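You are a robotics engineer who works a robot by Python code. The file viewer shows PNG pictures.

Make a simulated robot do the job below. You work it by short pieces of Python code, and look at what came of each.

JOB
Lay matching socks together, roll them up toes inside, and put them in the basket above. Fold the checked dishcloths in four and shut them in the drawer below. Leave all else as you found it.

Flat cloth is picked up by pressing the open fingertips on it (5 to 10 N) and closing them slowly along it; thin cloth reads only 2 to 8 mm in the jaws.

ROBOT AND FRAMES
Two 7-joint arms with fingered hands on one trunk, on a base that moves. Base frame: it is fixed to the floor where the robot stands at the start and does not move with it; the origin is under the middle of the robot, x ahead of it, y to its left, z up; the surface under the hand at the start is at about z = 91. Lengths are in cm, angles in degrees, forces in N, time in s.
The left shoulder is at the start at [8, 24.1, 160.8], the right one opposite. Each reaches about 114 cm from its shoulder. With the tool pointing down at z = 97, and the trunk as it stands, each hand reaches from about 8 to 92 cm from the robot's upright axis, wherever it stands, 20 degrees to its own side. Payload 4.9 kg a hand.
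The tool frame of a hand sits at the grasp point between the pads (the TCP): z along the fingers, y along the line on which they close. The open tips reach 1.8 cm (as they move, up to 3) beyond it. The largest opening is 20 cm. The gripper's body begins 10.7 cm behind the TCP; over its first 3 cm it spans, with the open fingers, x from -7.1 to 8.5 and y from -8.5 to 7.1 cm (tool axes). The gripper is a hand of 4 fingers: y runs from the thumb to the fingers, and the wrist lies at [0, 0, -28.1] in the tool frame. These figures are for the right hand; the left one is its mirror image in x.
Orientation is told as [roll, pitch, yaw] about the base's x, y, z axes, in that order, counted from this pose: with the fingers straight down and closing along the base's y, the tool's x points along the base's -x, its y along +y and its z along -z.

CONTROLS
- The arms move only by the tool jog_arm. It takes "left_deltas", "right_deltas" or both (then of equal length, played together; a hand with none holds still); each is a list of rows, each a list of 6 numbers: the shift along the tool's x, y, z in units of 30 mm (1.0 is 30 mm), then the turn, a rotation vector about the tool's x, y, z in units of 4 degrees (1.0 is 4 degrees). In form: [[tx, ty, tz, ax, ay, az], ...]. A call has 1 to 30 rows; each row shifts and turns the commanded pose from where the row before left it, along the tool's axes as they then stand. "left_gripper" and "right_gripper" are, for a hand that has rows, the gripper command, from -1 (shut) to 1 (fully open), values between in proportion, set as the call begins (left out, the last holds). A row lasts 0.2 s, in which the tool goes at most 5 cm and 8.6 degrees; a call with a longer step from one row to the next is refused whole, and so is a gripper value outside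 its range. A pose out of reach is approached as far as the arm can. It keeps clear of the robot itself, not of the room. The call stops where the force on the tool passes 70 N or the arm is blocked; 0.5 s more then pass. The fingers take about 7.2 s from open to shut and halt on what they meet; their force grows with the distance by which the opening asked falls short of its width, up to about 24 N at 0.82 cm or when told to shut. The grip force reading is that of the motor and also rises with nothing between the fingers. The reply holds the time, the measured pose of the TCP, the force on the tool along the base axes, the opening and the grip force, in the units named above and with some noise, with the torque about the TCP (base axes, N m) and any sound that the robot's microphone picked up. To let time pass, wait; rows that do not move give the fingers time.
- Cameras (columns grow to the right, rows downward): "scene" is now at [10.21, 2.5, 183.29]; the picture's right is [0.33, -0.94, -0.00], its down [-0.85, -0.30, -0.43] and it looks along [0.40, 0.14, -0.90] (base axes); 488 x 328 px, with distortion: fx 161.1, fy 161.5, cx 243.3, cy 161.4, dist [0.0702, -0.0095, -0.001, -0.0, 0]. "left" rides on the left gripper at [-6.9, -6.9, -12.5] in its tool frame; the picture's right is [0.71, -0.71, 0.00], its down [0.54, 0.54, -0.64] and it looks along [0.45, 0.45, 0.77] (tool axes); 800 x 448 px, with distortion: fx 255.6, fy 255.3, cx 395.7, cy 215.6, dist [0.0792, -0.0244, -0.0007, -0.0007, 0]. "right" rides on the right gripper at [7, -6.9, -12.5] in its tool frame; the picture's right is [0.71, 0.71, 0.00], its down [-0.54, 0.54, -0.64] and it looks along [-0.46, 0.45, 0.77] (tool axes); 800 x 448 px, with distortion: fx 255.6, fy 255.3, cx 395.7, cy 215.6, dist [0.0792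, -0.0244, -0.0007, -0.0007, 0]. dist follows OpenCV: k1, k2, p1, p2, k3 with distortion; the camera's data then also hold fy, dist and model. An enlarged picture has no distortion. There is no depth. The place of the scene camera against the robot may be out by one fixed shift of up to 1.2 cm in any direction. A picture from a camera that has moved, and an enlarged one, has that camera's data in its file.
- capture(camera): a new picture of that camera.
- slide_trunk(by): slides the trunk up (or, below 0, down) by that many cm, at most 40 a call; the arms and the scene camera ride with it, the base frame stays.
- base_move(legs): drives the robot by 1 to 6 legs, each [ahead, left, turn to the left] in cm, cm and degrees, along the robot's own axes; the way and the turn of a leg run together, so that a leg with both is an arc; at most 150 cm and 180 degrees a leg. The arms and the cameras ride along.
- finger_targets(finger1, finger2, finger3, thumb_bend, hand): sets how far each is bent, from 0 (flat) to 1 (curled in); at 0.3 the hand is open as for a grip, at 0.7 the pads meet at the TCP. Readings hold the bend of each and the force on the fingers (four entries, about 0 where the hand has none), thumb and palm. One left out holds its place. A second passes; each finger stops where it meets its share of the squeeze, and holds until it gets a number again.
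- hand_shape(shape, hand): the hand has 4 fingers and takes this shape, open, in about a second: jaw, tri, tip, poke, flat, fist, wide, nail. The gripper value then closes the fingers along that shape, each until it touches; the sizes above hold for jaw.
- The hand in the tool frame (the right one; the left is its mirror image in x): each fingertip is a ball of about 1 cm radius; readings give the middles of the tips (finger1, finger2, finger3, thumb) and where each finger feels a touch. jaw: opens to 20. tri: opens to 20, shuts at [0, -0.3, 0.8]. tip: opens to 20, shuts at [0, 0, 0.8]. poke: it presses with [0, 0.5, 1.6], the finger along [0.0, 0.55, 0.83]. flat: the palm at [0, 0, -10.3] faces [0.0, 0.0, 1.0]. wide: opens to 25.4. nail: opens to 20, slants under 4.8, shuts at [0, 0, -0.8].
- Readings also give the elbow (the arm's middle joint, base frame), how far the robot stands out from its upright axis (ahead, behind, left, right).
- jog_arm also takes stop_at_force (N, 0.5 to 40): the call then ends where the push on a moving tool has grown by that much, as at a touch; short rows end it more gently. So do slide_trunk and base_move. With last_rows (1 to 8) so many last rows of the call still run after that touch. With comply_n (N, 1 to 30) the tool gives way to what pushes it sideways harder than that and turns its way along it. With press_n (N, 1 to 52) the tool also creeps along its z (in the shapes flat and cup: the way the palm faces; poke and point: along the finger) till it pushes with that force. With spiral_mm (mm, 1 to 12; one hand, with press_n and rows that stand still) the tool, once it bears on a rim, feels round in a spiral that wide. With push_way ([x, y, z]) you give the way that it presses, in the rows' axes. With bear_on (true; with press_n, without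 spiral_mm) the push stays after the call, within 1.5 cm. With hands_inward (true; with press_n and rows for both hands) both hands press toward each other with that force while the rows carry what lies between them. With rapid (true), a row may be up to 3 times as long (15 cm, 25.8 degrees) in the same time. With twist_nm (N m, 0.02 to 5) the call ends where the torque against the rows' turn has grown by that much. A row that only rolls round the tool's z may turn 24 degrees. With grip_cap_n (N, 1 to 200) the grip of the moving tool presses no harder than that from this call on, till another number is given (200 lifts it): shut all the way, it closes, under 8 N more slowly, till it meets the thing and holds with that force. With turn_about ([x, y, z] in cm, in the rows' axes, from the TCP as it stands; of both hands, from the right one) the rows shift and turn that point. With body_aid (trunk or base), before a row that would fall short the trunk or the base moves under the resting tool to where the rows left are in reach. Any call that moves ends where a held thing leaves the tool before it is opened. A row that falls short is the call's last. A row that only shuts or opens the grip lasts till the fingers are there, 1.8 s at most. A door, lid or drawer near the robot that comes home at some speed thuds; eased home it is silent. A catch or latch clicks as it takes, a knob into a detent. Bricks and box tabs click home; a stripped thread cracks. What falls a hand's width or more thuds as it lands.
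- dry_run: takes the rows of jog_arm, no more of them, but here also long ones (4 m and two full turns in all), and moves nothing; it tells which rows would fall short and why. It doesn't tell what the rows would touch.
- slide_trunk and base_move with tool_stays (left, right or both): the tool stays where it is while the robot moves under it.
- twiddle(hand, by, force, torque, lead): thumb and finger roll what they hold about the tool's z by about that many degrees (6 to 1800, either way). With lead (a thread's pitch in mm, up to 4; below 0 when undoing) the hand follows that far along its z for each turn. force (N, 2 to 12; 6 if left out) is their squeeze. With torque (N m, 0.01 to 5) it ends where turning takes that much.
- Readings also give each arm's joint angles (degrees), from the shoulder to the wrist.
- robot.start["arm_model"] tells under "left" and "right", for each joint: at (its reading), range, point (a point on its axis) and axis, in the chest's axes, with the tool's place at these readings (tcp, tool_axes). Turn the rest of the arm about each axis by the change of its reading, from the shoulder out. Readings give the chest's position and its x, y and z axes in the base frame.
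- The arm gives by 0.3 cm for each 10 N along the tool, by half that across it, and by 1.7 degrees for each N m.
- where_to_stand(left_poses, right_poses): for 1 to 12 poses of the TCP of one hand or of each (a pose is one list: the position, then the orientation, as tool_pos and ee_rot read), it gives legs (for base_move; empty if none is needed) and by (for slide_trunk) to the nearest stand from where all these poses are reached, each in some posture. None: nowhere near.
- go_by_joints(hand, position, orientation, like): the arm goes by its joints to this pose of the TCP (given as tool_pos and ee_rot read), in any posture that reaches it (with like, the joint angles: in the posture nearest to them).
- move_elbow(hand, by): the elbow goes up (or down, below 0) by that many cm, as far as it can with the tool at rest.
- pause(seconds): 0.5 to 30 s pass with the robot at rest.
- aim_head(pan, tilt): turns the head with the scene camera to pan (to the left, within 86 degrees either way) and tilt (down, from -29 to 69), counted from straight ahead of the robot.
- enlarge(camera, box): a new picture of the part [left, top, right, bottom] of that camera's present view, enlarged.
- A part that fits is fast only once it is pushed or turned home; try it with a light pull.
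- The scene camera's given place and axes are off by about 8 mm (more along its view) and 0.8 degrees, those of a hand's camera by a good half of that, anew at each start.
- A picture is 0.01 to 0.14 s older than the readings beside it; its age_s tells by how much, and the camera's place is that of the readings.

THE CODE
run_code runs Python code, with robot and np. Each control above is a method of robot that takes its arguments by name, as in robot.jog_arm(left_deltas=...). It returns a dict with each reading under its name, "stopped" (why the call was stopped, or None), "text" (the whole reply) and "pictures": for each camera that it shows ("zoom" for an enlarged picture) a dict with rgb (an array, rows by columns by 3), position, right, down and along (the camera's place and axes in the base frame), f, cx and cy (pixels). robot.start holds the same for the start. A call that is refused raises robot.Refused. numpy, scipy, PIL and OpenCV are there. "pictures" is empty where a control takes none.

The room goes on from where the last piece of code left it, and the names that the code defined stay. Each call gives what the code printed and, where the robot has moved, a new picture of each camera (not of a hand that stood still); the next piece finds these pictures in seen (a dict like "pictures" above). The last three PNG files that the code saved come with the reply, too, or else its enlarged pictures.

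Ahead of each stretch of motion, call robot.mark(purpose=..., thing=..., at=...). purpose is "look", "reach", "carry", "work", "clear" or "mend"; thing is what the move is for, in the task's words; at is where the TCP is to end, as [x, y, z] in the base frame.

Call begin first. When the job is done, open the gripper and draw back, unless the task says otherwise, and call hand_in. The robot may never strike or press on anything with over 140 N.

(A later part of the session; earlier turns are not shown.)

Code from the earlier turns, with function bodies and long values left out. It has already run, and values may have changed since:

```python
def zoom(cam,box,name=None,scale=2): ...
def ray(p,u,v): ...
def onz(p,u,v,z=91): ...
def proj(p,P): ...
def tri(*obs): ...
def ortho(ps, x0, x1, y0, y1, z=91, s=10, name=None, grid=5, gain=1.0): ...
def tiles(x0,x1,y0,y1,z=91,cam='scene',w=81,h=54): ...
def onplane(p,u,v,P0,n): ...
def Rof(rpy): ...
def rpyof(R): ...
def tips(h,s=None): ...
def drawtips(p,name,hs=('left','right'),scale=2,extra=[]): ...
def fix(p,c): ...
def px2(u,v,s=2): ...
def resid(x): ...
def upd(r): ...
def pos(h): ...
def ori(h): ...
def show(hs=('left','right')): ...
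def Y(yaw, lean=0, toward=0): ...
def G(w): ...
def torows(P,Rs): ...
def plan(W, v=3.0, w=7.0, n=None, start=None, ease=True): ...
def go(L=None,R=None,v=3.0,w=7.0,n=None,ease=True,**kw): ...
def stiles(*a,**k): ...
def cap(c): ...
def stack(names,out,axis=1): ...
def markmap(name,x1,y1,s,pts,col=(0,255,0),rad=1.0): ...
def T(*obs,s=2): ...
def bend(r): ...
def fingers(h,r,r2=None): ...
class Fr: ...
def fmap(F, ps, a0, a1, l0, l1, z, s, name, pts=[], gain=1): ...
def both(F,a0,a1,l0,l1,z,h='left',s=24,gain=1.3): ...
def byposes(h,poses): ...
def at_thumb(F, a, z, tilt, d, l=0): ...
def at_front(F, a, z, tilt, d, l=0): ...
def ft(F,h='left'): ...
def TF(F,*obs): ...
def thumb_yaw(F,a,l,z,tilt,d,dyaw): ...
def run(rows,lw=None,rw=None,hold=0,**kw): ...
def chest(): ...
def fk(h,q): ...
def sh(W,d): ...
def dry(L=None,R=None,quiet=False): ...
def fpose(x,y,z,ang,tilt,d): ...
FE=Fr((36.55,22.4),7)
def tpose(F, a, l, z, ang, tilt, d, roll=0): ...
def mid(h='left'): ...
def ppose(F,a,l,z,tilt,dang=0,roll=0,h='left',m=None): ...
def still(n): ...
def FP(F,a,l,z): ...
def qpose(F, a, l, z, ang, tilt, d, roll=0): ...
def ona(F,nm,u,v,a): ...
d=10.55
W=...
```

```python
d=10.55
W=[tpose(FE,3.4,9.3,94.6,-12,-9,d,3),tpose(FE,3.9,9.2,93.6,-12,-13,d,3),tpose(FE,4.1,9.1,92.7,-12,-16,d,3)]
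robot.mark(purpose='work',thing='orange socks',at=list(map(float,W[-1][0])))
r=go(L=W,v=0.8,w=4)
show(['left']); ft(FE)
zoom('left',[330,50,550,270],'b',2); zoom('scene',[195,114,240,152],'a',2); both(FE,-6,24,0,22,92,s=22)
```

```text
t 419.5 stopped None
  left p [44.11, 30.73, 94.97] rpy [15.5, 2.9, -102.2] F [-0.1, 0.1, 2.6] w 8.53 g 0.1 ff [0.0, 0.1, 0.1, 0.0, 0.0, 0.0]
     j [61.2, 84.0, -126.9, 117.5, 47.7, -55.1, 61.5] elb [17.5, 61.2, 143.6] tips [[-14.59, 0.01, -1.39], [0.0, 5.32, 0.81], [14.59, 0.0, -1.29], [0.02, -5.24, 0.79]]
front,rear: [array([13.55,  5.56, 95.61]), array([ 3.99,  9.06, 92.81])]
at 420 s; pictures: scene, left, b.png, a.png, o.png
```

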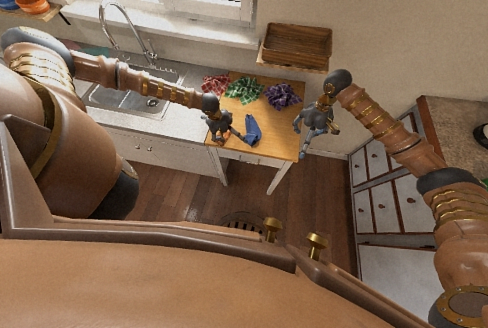

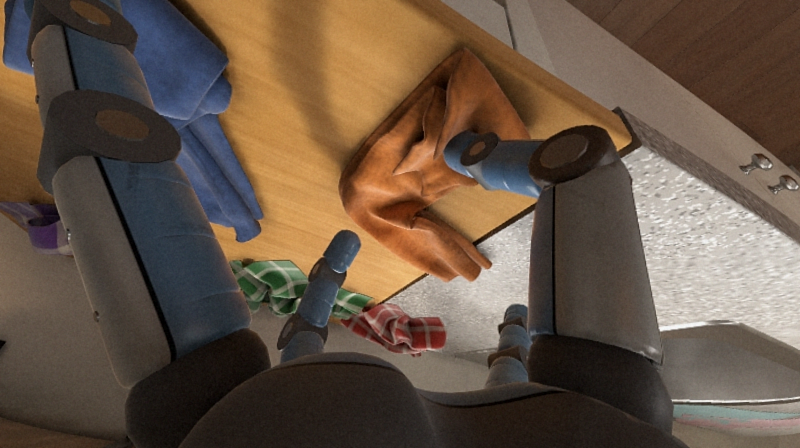

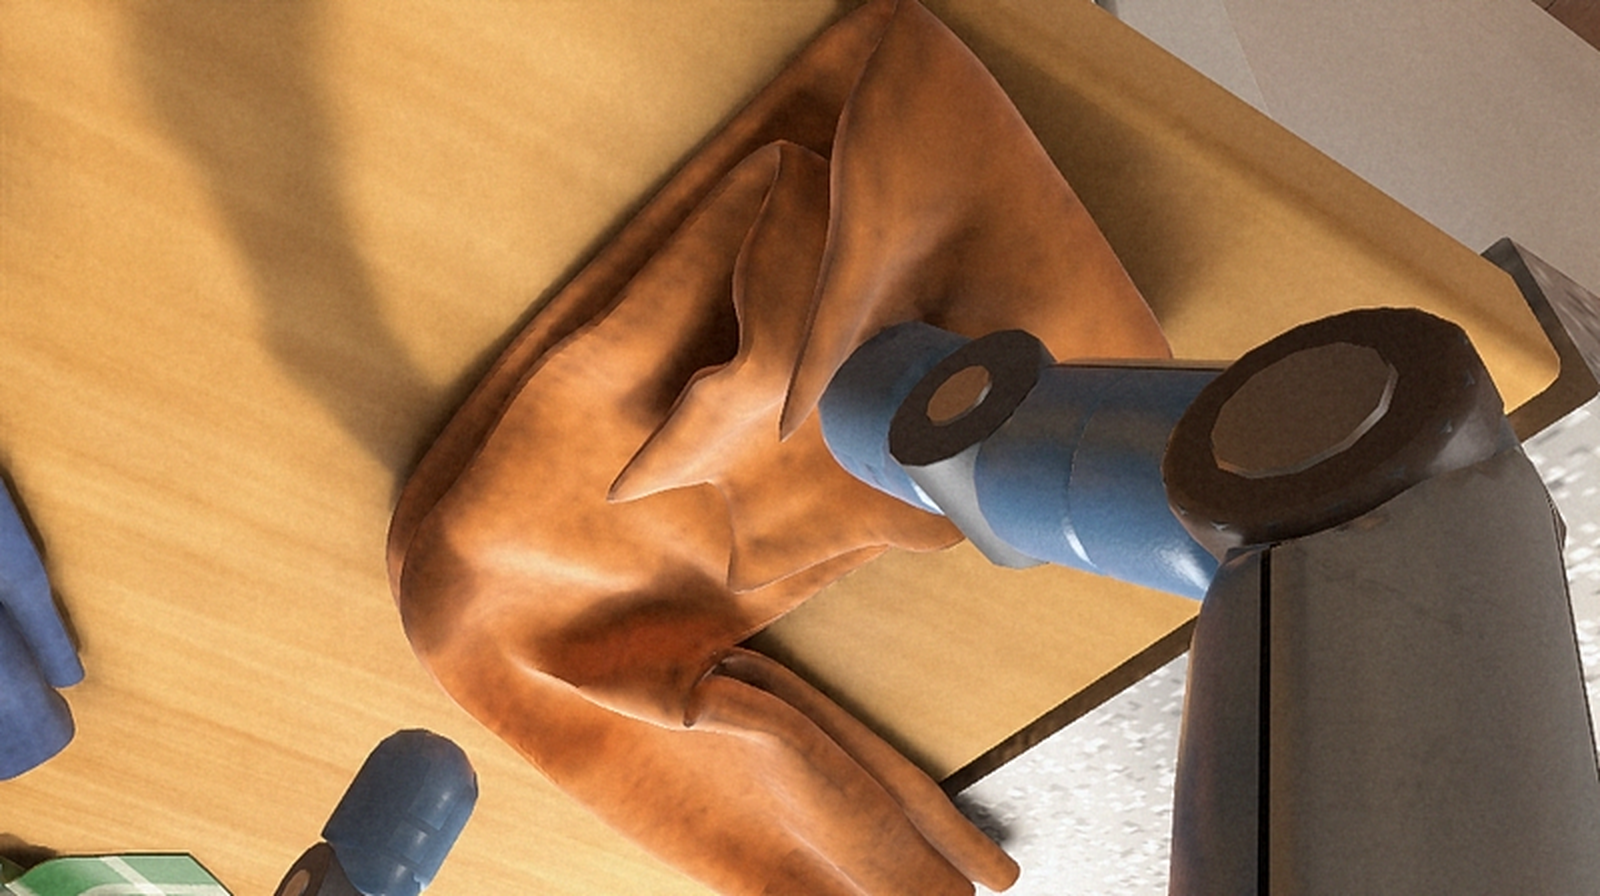

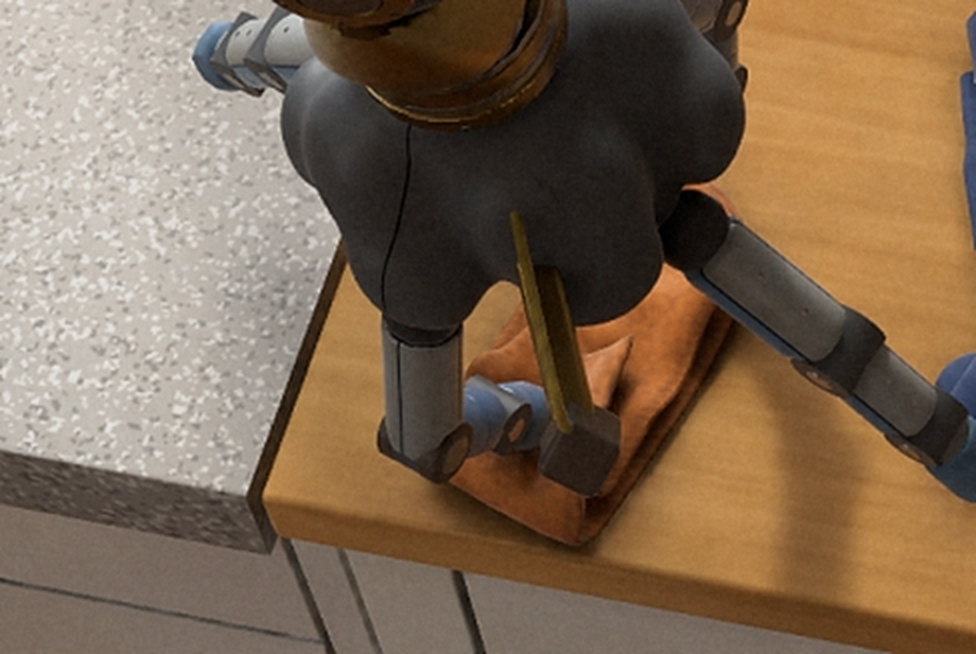

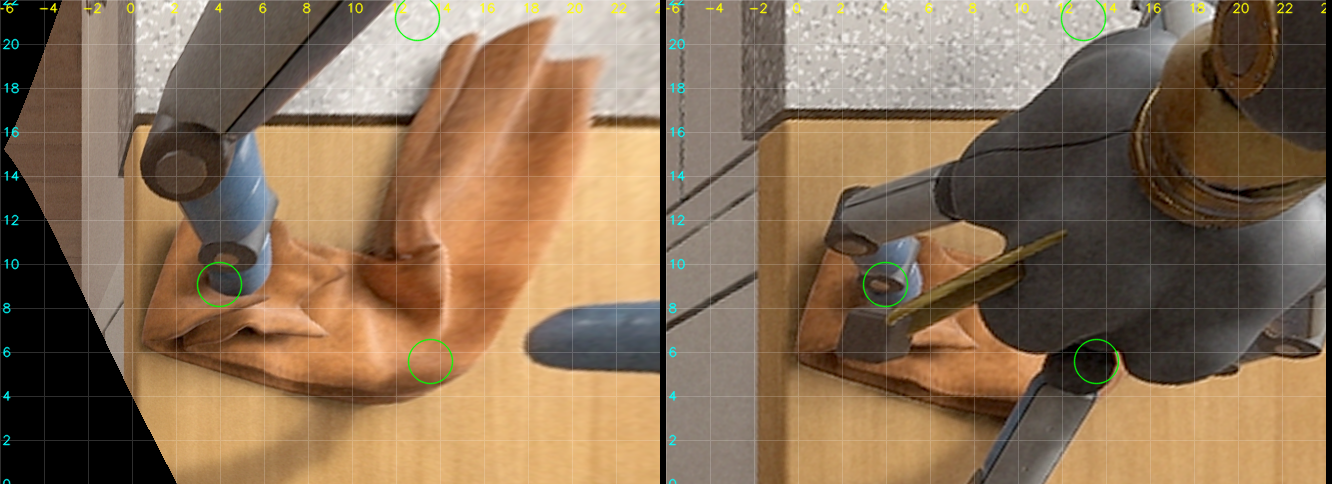

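```python
show(['left'])
ft(FE)
zoom('scene',[195,114,240,152],'a',2)
zoom('left',[270,110,510,310],'b',2)
cap('scene')
```

```text
t 419.5 stopped None
  left p [44.11, 30.73, 94.97] rpy [15.5, 2.9, -102.2] F [-0.1, 0.1, 2.6] w 8.53 g 0.1 ff [0.0, 0.1, 0.1, 0.0, 0.0, 0.0]
     j [61.2, 84.0, -126.9, 117.5, 47.7, -55.1, 61.5] elb [17.5, 61.2, 143.6] tips [[-14.59, 0.01, -1.39], [0.0, 5.32, 0.81], [14.59, 0.0, -1.29], [0.02, -5.24, 0.79]]
front,rear: [array([13.55,  5.56, 95.61]), array([ 3.99,  9.06, 92.81])]
at 420 s; pictures: a.png, b.png
```

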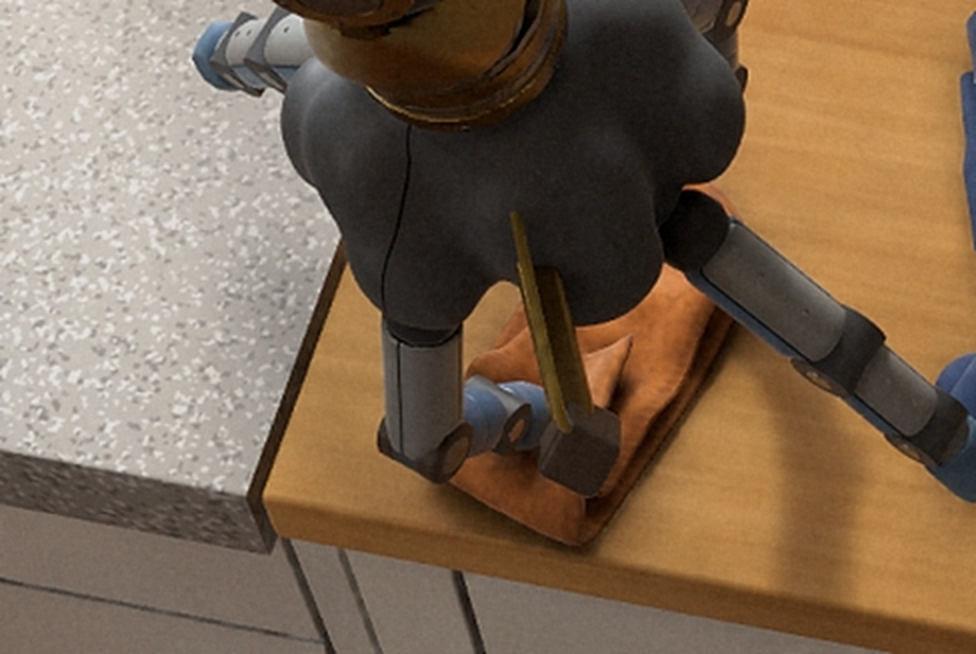

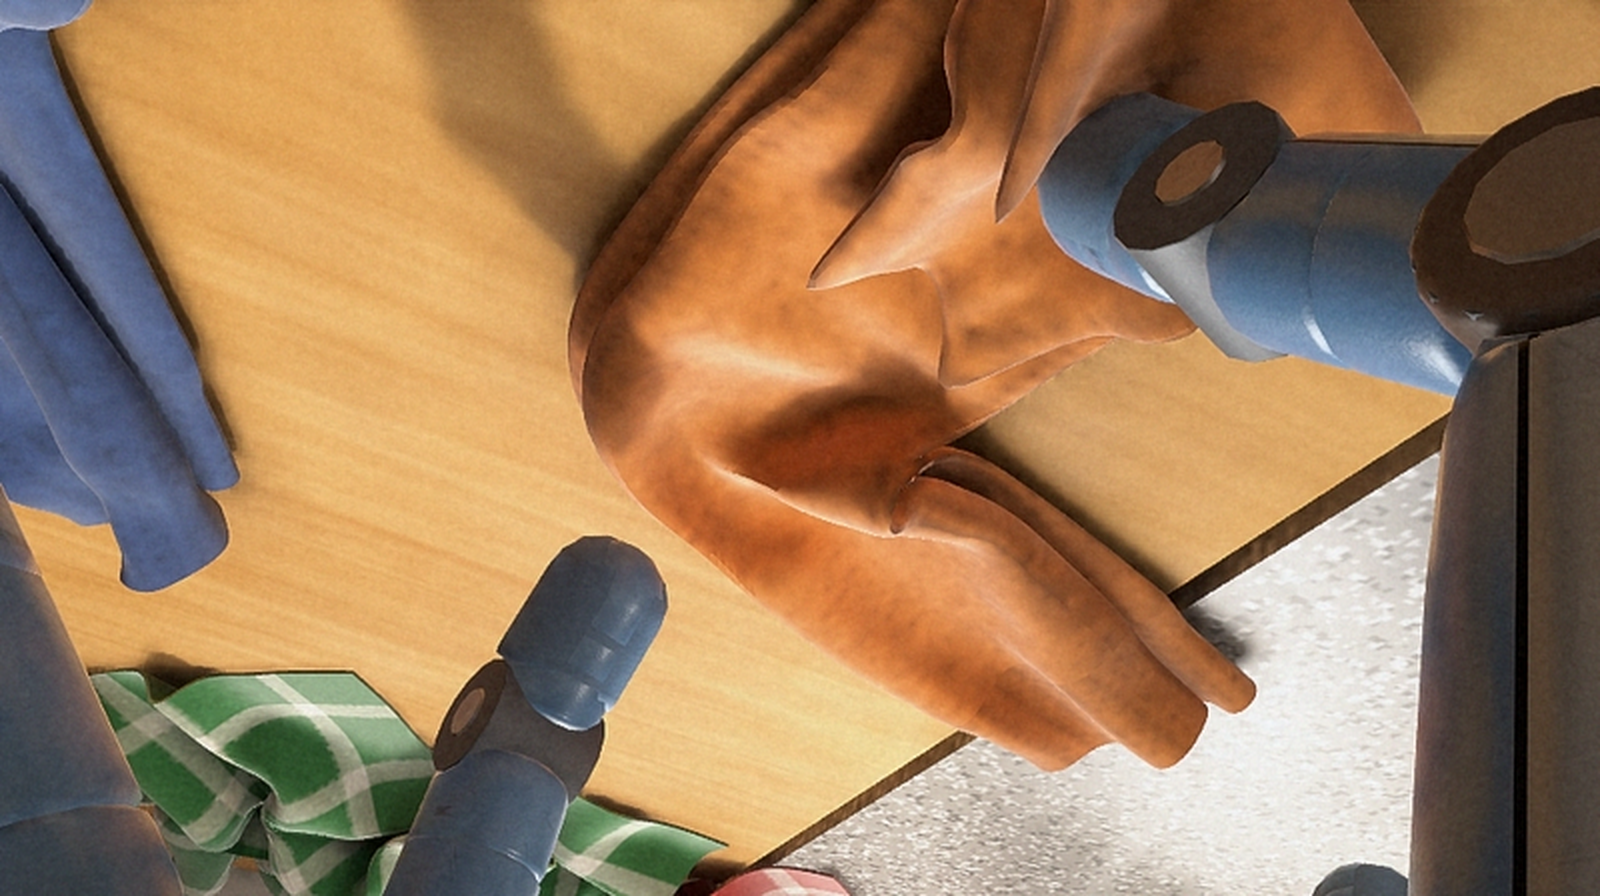

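```python
both(FE,-4,24,-4,24,91.8,'left',30)
p=cap('scene'); 
from PIL import Image
Image.fromarray(np.asarray(p['rgb']).astype(np.uint8)).resize((1464,984),Image.LANCZOS).save('s.png')
```

```text
at 420 s; pictures: o.png, s.png
```

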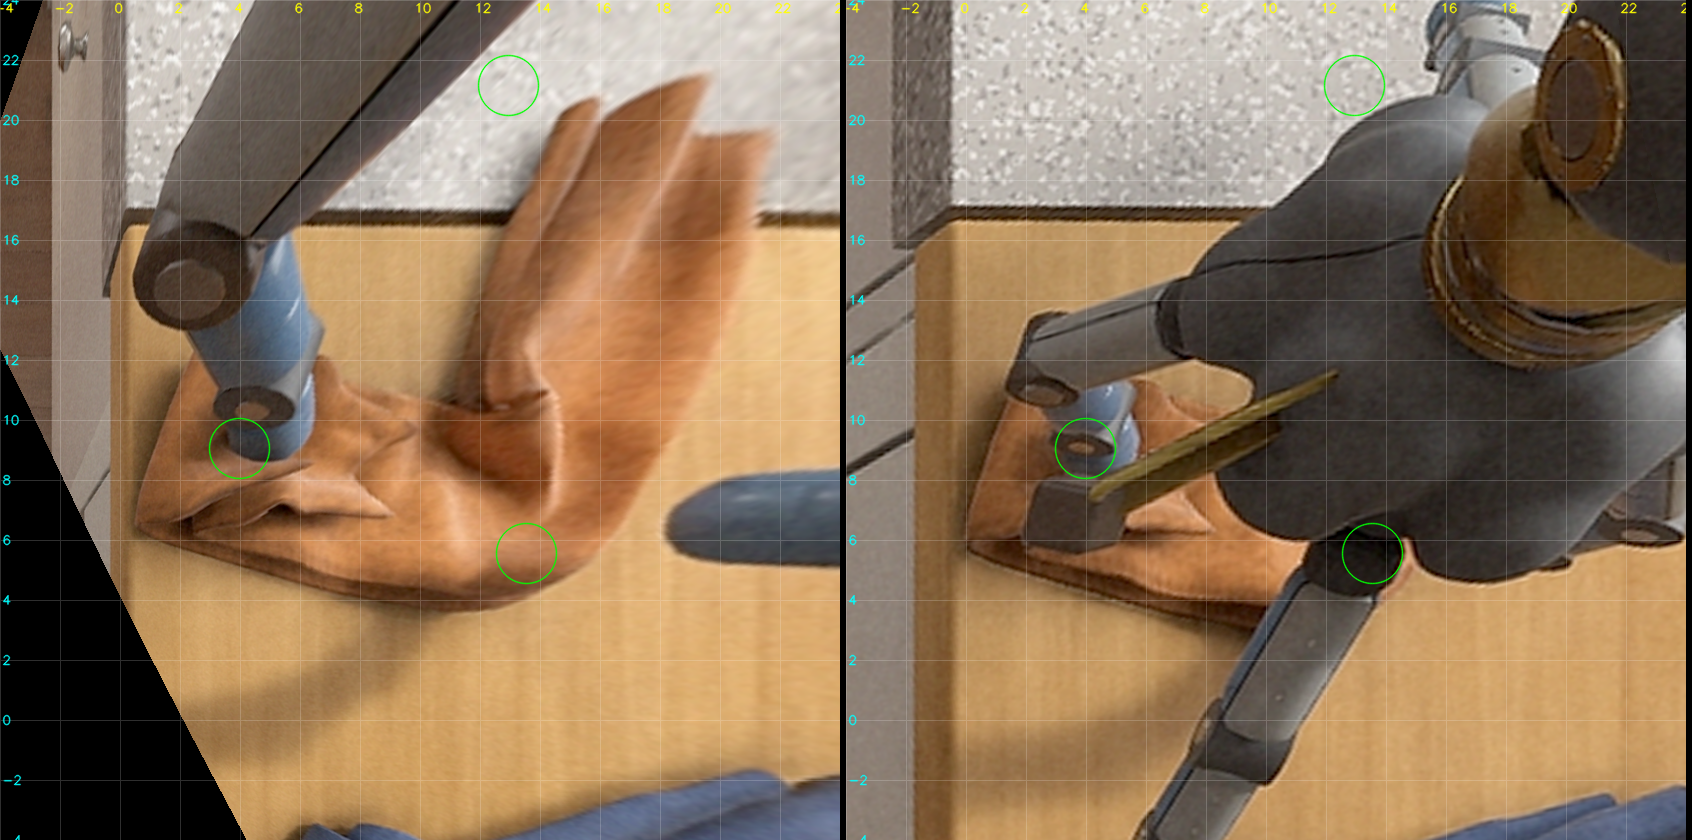

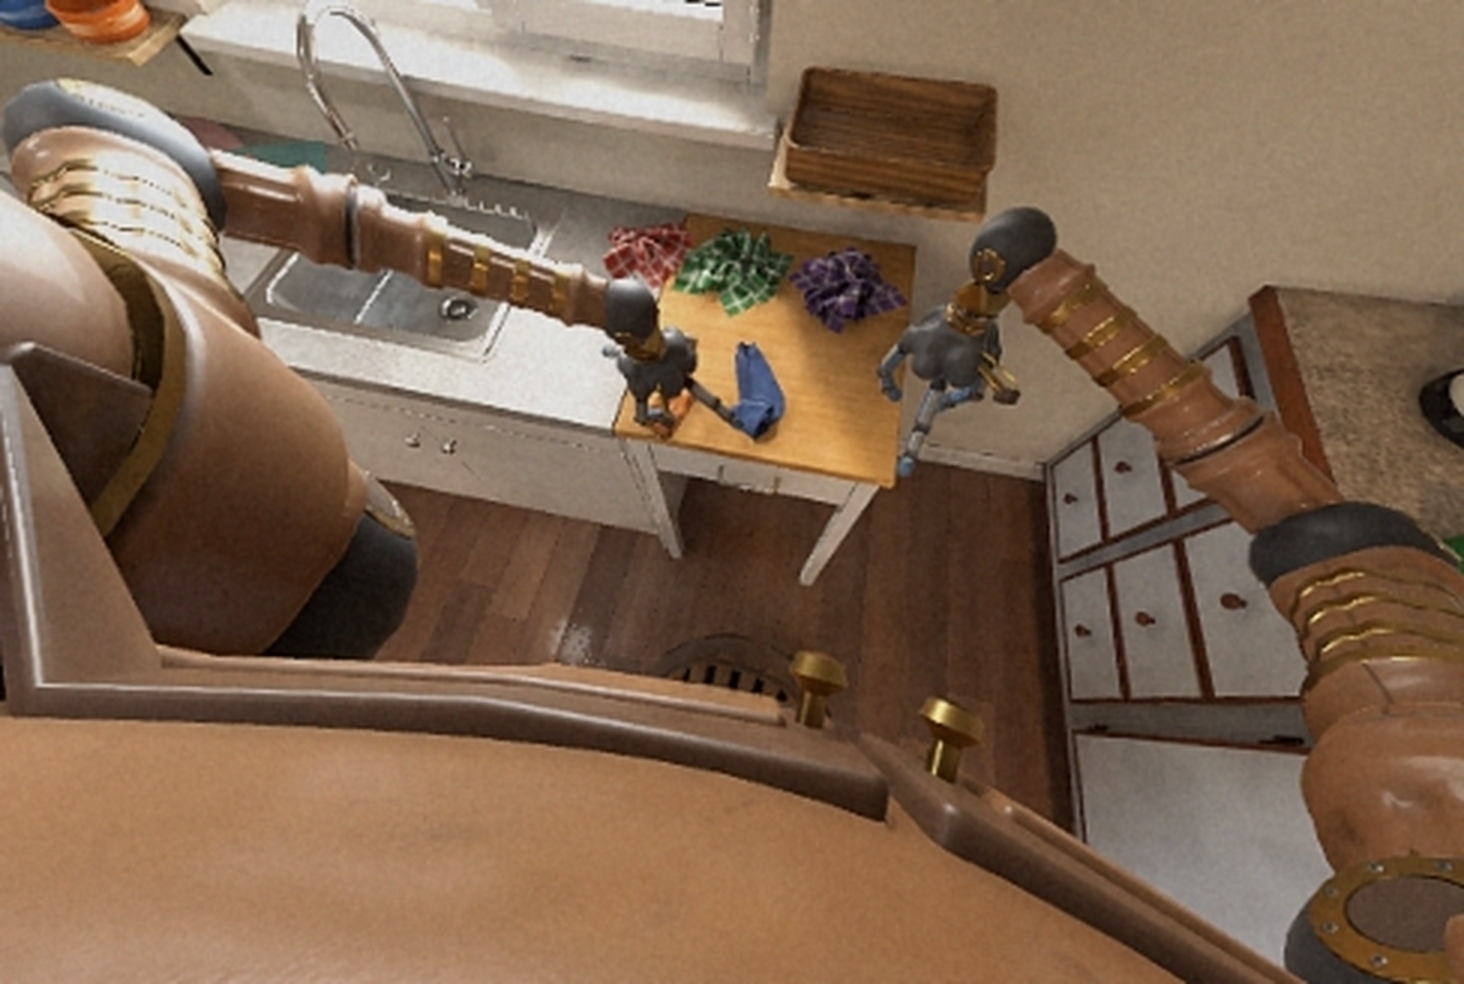

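```python
P1=tpose(FE,3.9,9.0,92.58,-12,-17,10.55,4)
P2=tpose(FE,0.6,7.0,92.58,-12,-20,10.55,5)
robot.mark(purpose='work',thing='orange socks: draw the first fold to the table edge',at=[float(x) for x in P2[0]])
r=go(L=[P1],n=2,ease=False); show(['left'])
r=go(L=[P2],v=0.6); show(['left']); ft(FE)
zoom('scene',[195,114,240,152],'a',2)
zoom('left',[270,110,510,310],'b',2)
both(FE,-6,22,-4,24,91.8,'left',30)
```

```text
t 420.4 stopped None
  left p [44.04, 30.7, 94.92] rpy [16.8, 4.0, -101.7] F [0.1, -0.3, 6.2] w 8.57 g 0.1 ff [0.1, 0.0, 0.0, 0.0, 0.1, 0.0]
     j [61.5, 83.2, -127.1, 118.3, 44.5, -56.5, 63.5] elb [17.2, 61.3, 143.0] tips [[-14.59, 0.01, -1.39], [0.0, 5.32, 0.81], [14.59, 0.0, -1.29], [-0.02, -5.04, 0.83]]
t 422.5 stopped None
  left p [40.94, 28.28, 95.21] rpy [20.1, 5.4, -102.1] F [2.1, -0.1, 8.4] w 8.49 g 0.0 ff [0.0, 0.0, 0.0, 0.1, 0.1, 0.0]
     j [63.0, 80.5, -129.0, 124.6, 34.4, -61.6, 69.7] elb [16.0, 61.6, 140.9] tips [[-14.59, 0.01, -1.39], [0.0, 5.32, 0.81], [14.59, 0.0, -1.29], [-0.02, -5.04, 0.83]]
front,rear: [array([10.02,  3.48, 96.27]), array([ 0.94,  6.96, 92.71])]
at 422 s; pictures: scene, left, a.png, b.png, o.png
```

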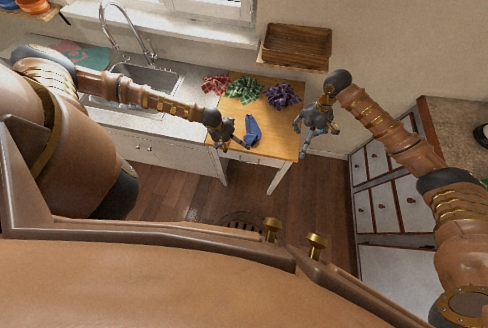

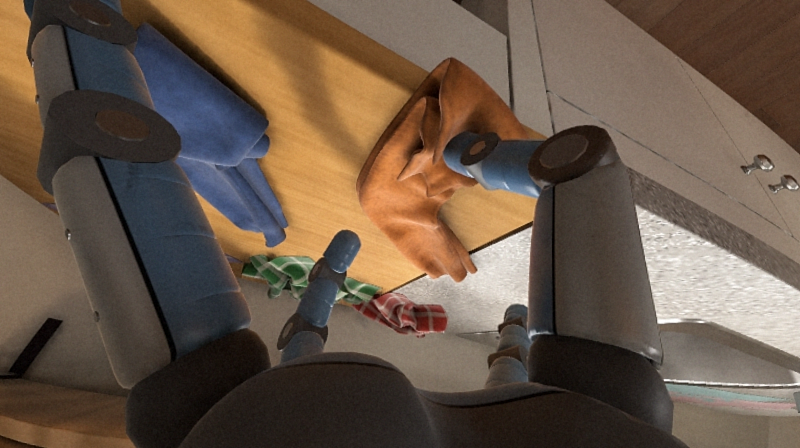

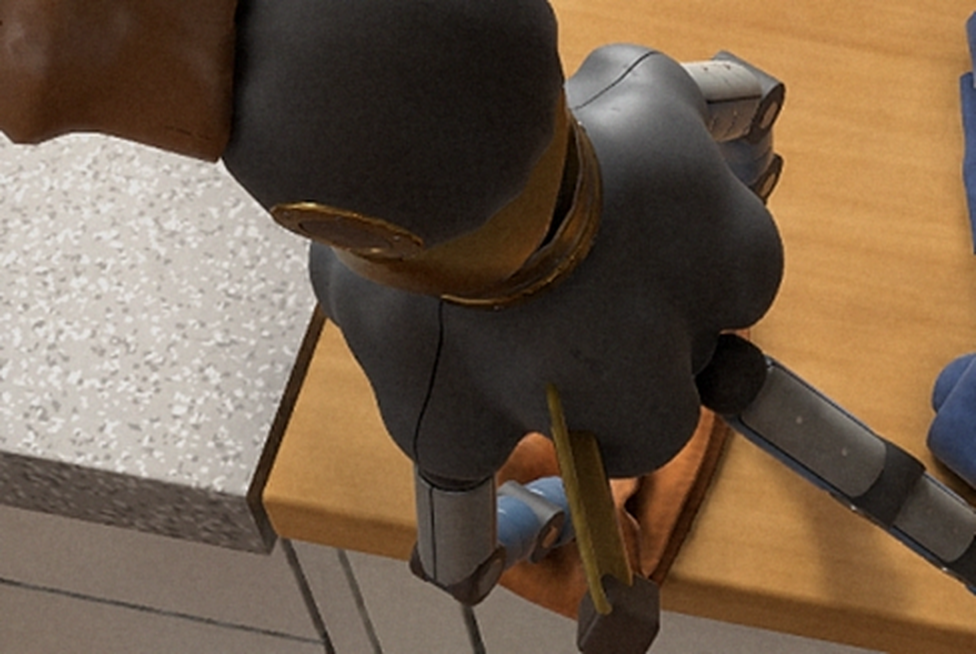

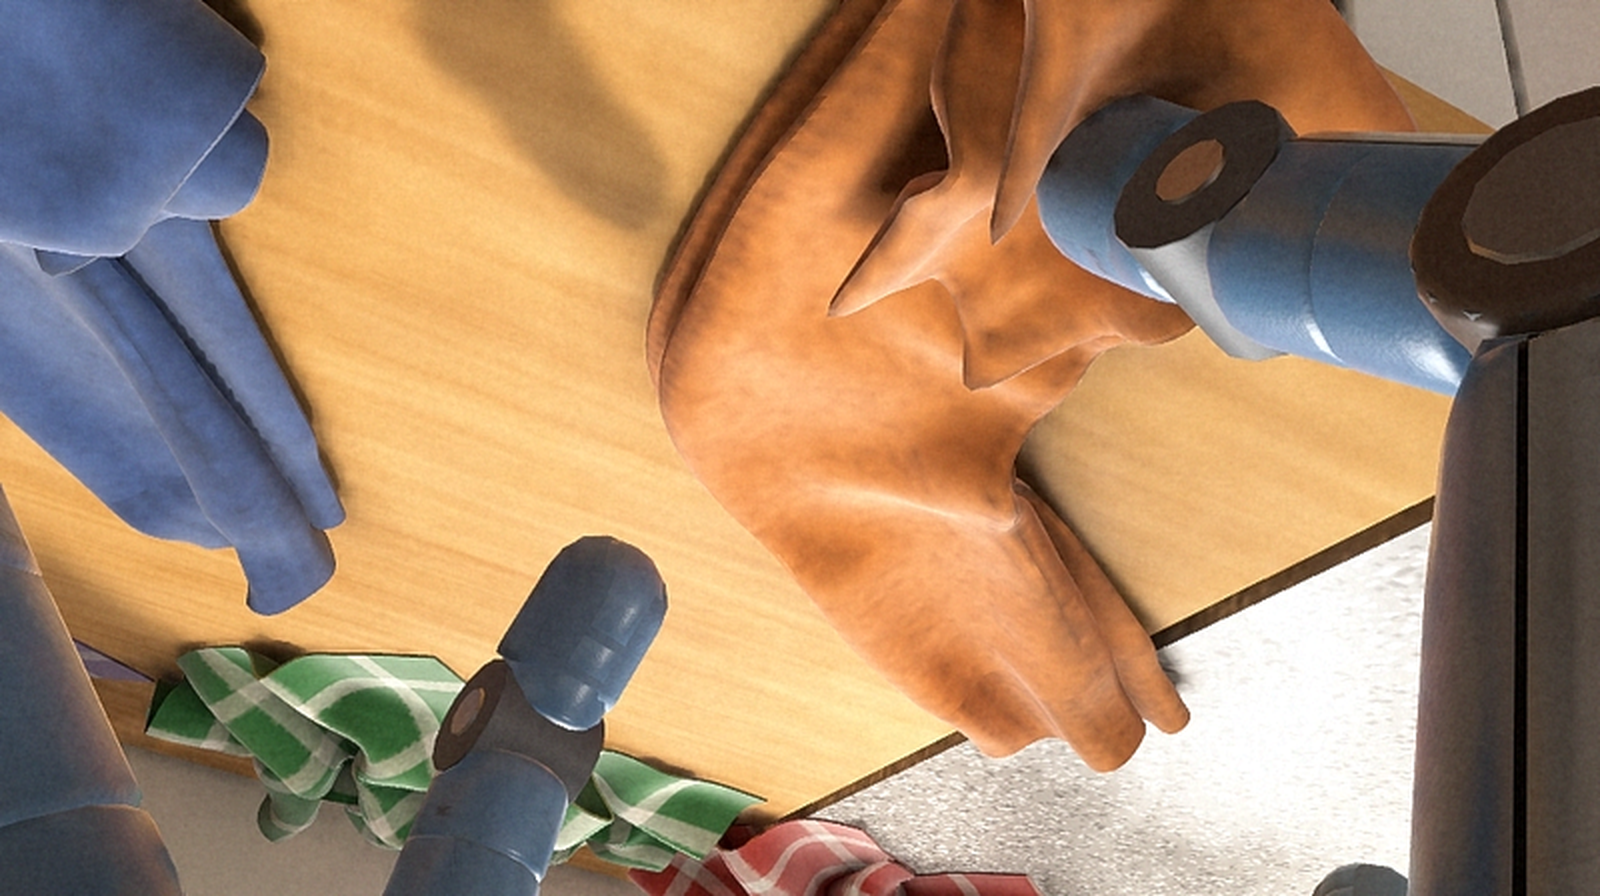

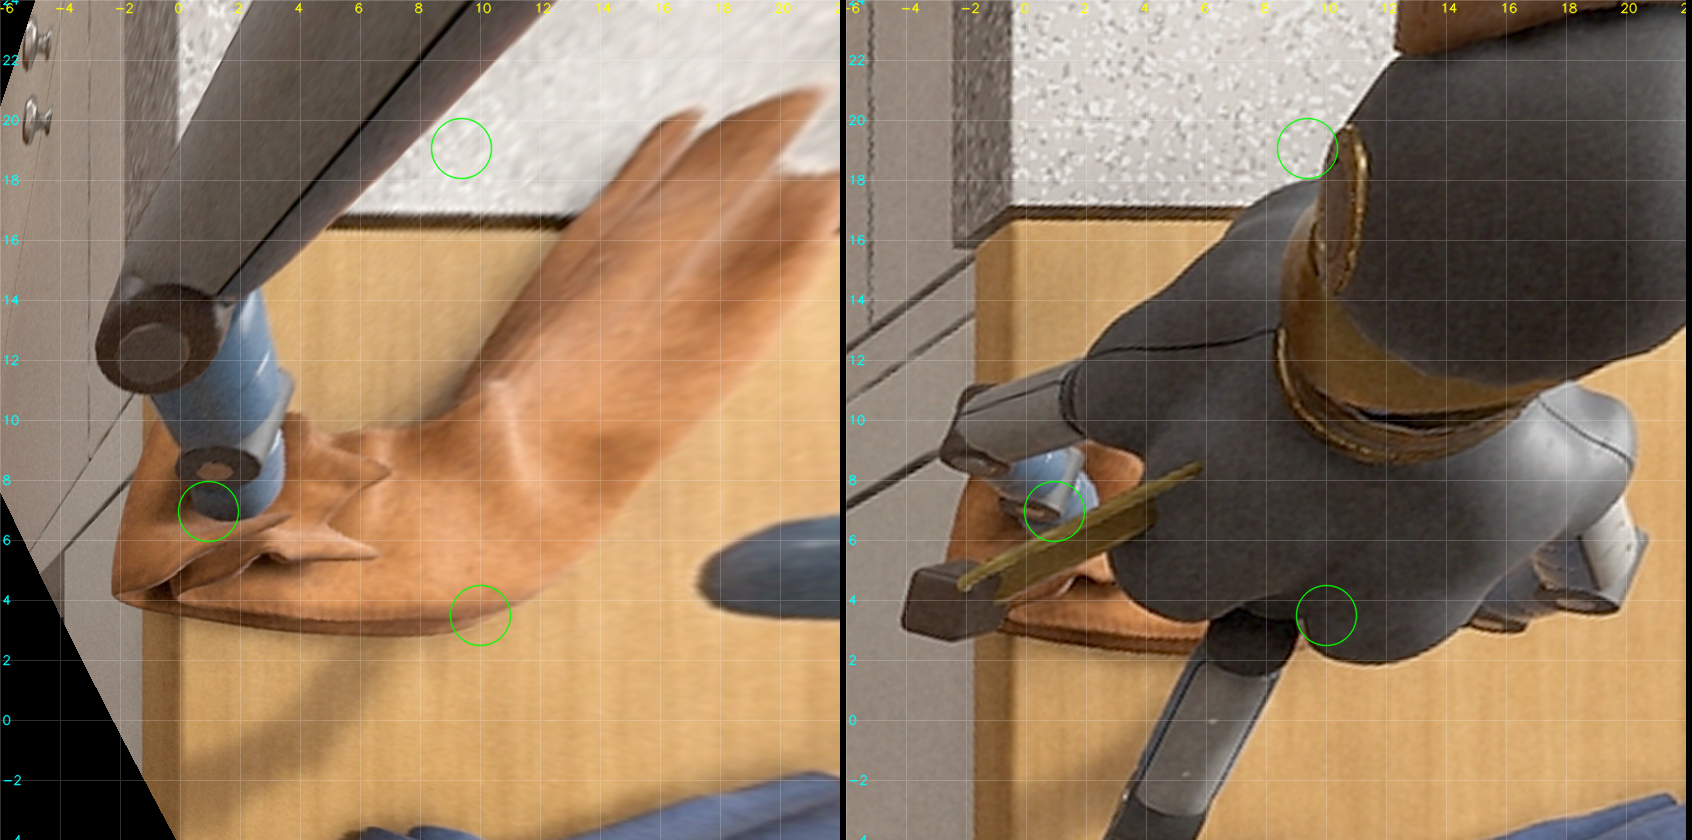

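```python
d=10.55
robot.mark(purpose='reach',thing='orange socks: thumb under the first fold',at=[float(x) for x in tpose(FE,-1.15,6.6,88.7,-19,-38,d,9)[0]])
W=[tpose(FE,0.05,6.8,92.62,-13,-21,d,5)]
r=go(L=W,n=2,ease=False)
W=[tpose(FE,-0.05,6.8,93.9,-14,-22,d,6),tpose(FE,-2.6,6.6,94.0,-16,-26,d,7),tpose(FE,-4.7,6.6,91.8,-18,-33,d,8),tpose(FE,-4.2,6.6,89.0,-19,-38,d,9),tpose(FE,-1.15,6.6,88.7,-19,-38,d,9)]
if dry(L=W):
    r=go(L=W,v=1.6); show(['left']); ft(FE)
zoom('scene',[195,114,240,152],'a',2)
zoom('left',[270,110,510,310],'b',2)
```

```text
every row is in reach
t 425.8 stopped None
  left p [37.78, 27.05, 92.24] rpy [38.2, 8.9, -108.5] F [-1.3, -2.7, -1.0] w 8.57 g 0.0 ff [0.0, 0.0, 0.0, 0.1, 0.0, 0.0]
     j [74.6, 72.0, -142.0, 127.8, -4.0, -56.8, 73.5] elb [6.8, 63.4, 133.7] tips [[-14.59, 0.01, -1.39], [0.0, 5.32, 0.81], [14.59, 0.0, -1.29], [-0.02, -5.32, 0.81]]
front,rear: [array([ 5.84,  2.08, 94.86]), array([-1.28,  6.58, 88.36])]
at 426 s; pictures: scene, left, a.png, b.png
```

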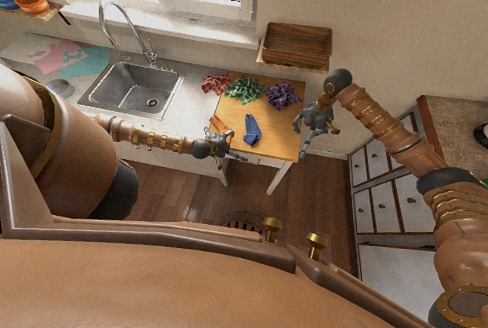

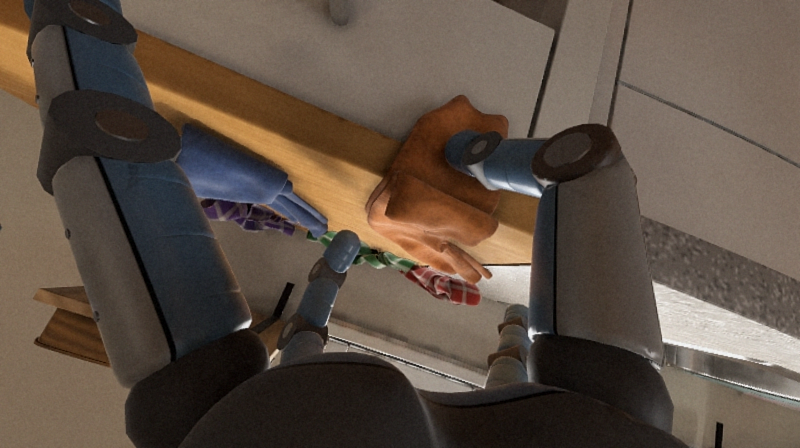

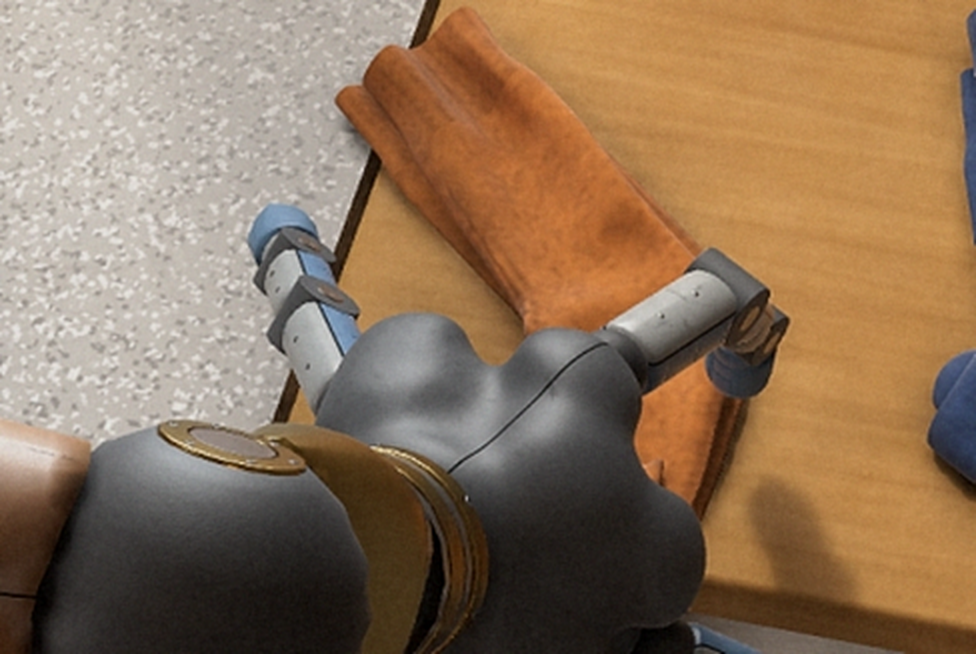

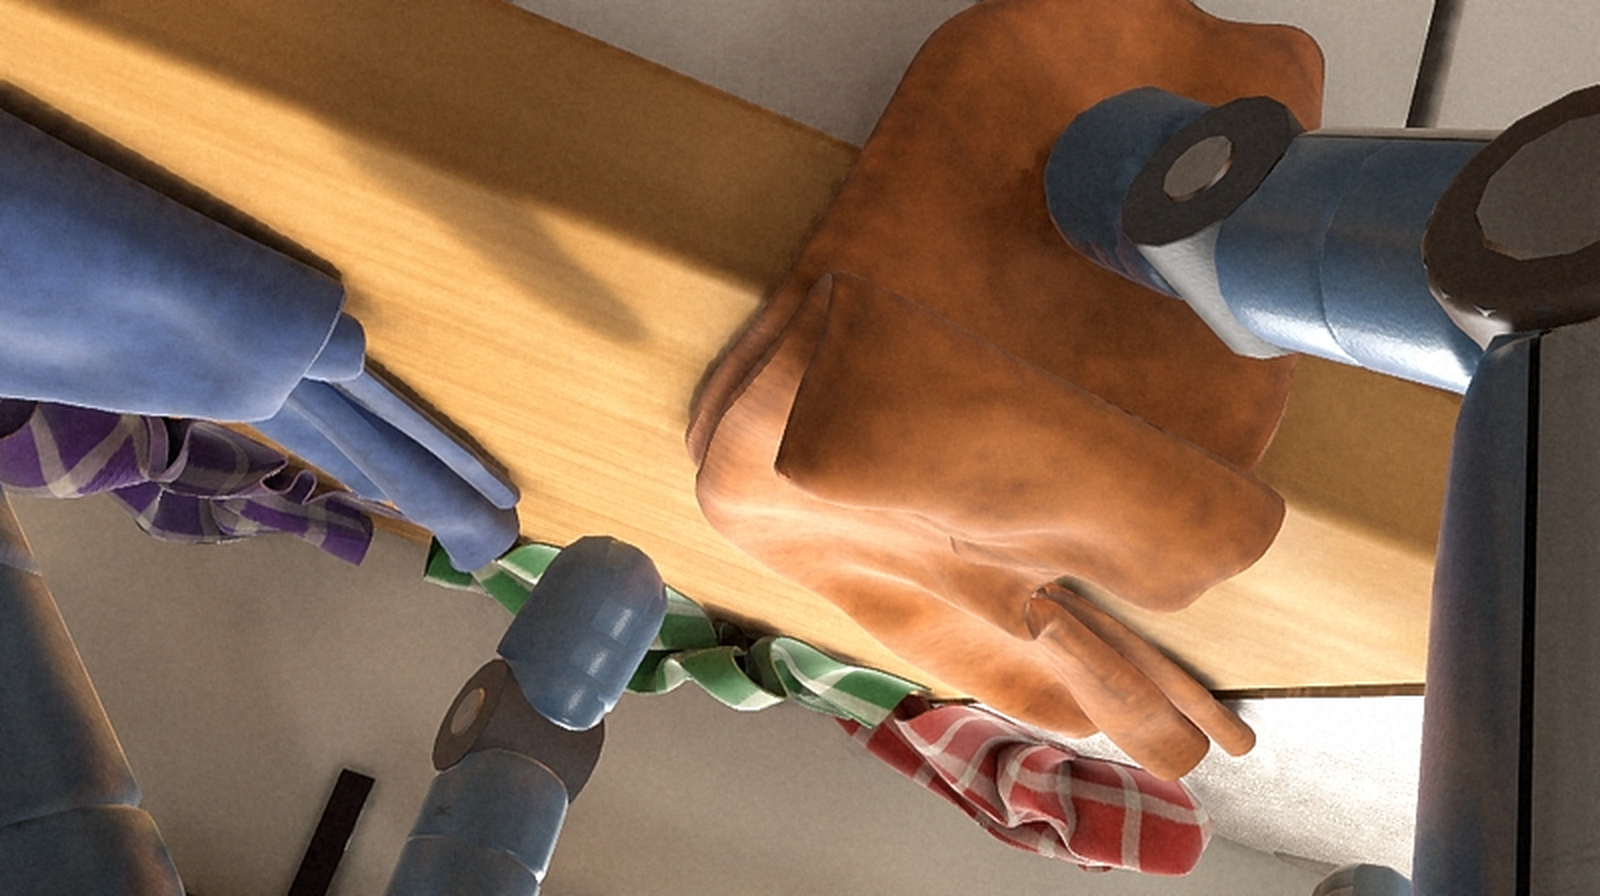

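```python
zoom('left',[330,60,570,300],'b',2)
def tipsat(p,R,d):
    T_=np.array([[-14.59,0,-1.39],[0,d/2,.8],[14.59,0,-1.29],[0,-d/2,.8]])
    return np.array([FE.of(p+R@t) for t in T_]).round(1)
for P in [qpose(FE,3.6,7.0,92.55,-10,-28,10.6,7),qpose(FE,7.0,7.0,92.55,-10,-28,10.6,7),qpose(FE,2.1,6.6,92.7,-5,-38,6.2,9),qpose(FE,2.1,6.6,92.7,-12,-38,6.2,9)]:
    print(tipsat(*P,10.6).tolist()); dry(L=[P])
```

```text
[[-6.1, -5.1, 90.2], [3.6, 7.0, 92.6], [2.4, 22.6, 93.7], [-5.2, 10.3, 87.6]]
every row is in reach
[[-2.7, -5.1, 90.2], [7.0, 7.0, 92.6], [5.8, 22.6, 93.7], [-1.8, 10.3, 87.6]]
every row is in reach
[[-4.6, -6.7, 90.2], [3.8, 6.0, 94.0], [1.5, 21.5, 94.7], [-4.2, 8.8, 87.6]]
every row is in reach
[[-6.2, -5.8, 90.2], [3.7, 5.8, 94.0], [3.3, 21.5, 94.7], [-3.9, 9.5, 87.6]]
every row is in reach
at 427 s; pictures: scene, b.png
```

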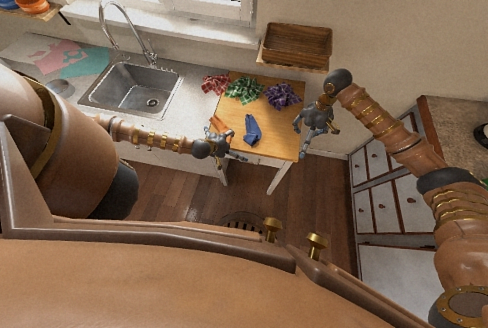

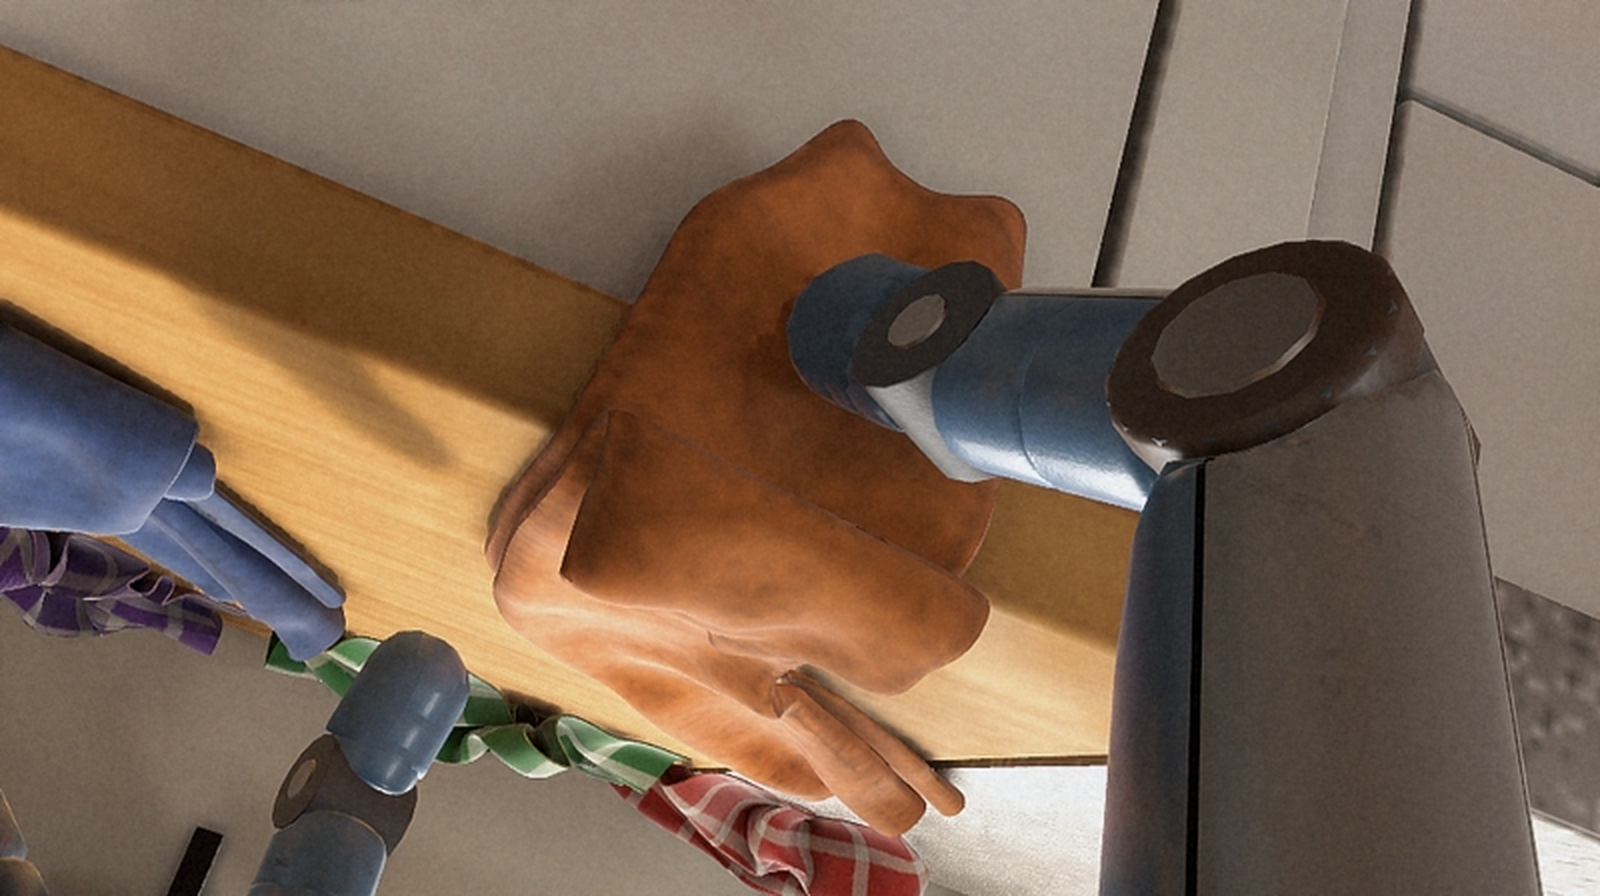

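```python
for u,v in [(850,120),(1020,205),(700,200),(630,305),(995,490)]: print('L',ona(FE,'b',u,v,-0.4))
for u,v in [(610,412),(800,490),(985,600),(565,578)]: print('U',ona(FE,'b',u,v,-1.2),ona(FE,'b',u,v,-0.5),ona(FE,'b',u,v,0.5))
for u,v in [(400,330),(1080,610)]: print('edge',ona(FE,'b',u,v,0))
```

```text
L [-0.4   5.81 84.63]
L [-0.4   8.93 84.82]
L [-0.4   3.97 87.09]
L [-0.4   3.53 89.19]
L [-0.4   9.71 89.75]
U [-1.2   3.77 91.24] [-0.5   3.8  90.94] [ 0.5   3.84 90.5 ]
U [-1.2   6.59 91.27] [-0.5   6.78 90.97] [ 0.5   7.05 90.54]
U [-1.2   9.56 91.78] [-0.5   9.92 91.51] [ 0.5  10.44 91.12]
U [-1.2   3.96 93.61] [-0.5   4.   93.45] [ 0.5   4.06 93.21]
edge [ 0.    0.55 90.74]
edge [-0.   11.73 90.89]
at 427 s; pictures: none, as the robot has not moved
```

```python
d=10.6
Pe=qpose(FE,6.5,6.6,92.45,-5,-30,d,7)
robot.mark(purpose='mend',thing='orange socks: draw the fallen toe back up to the edge',at=[float(x) for x in Pe[0]])
W=[qpose(FE,3.9,5.2,95.1,-11,-33,d,8),qpose(FE,3.0,6.9,94.0,-5,-30,d,7),qpose(FE,3.0,6.9,92.45,-5,-30,d,7)]
r=go(L=W,v=1.2,w=5); show(['left']); ft(FE)
zoom('left',[300,80,540,300],'a',2)
if r['left_force'][2]>3 if 'left_force' in r else True:
    pass
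print([k for k in r.keys()])
```

```text
t 428.4 stopped None
  left p [33.86, 30.31, 90.57] rpy [30.2, 6.9, -95.1] F [-0.7, -1.1, 2.8] w 8.61 g 0.0 ff [0.0, 0.0, 0.0, 0.0, 0.1, 0.1]
     j [76.6, 70.3, -141.7, 129.1, 5.1, -66.4, 78.5] elb [5.4, 63.4, 132.7] tips [[-14.59, 0.01, -1.39], [0.0, 5.32, 0.81], [14.59, 0.0, -1.29], [-0.04, -5.19, 0.74]]
front,rear: [array([ 3.14,  6.9 , 92.53]), array([-5.65,  9.38, 87.34])]
['stopped', 'text', 'clock', 'left_tool_pos', 'left_ee_rot', 'left_wrist_force', 'left_moment', 'left_width', 'left_grip_force', 'left_shape', 'left_bend', 'left_finger forces', 'left_fingertips', 'left_joint angles', 'left_elbow', 'right_tool_pos', 'right_ee_rot', 'right_wrist_force', 'right_moment', 'right_width', 'right_grip_force', 'right_shape', 'right_bend', 'right_finger forces', 'right_fingertips', 'right_joint angles', 'right_elbow', "left joints allow a turn about the tool's z of", 'trunk travel left (down, up)', 'robot x, y, heading', 'stands out', 'chest position', 'chest axes', 'head pan, tilt', 'pictures', 'bad']
at 429 s; pictures: scene, left, a.png
```

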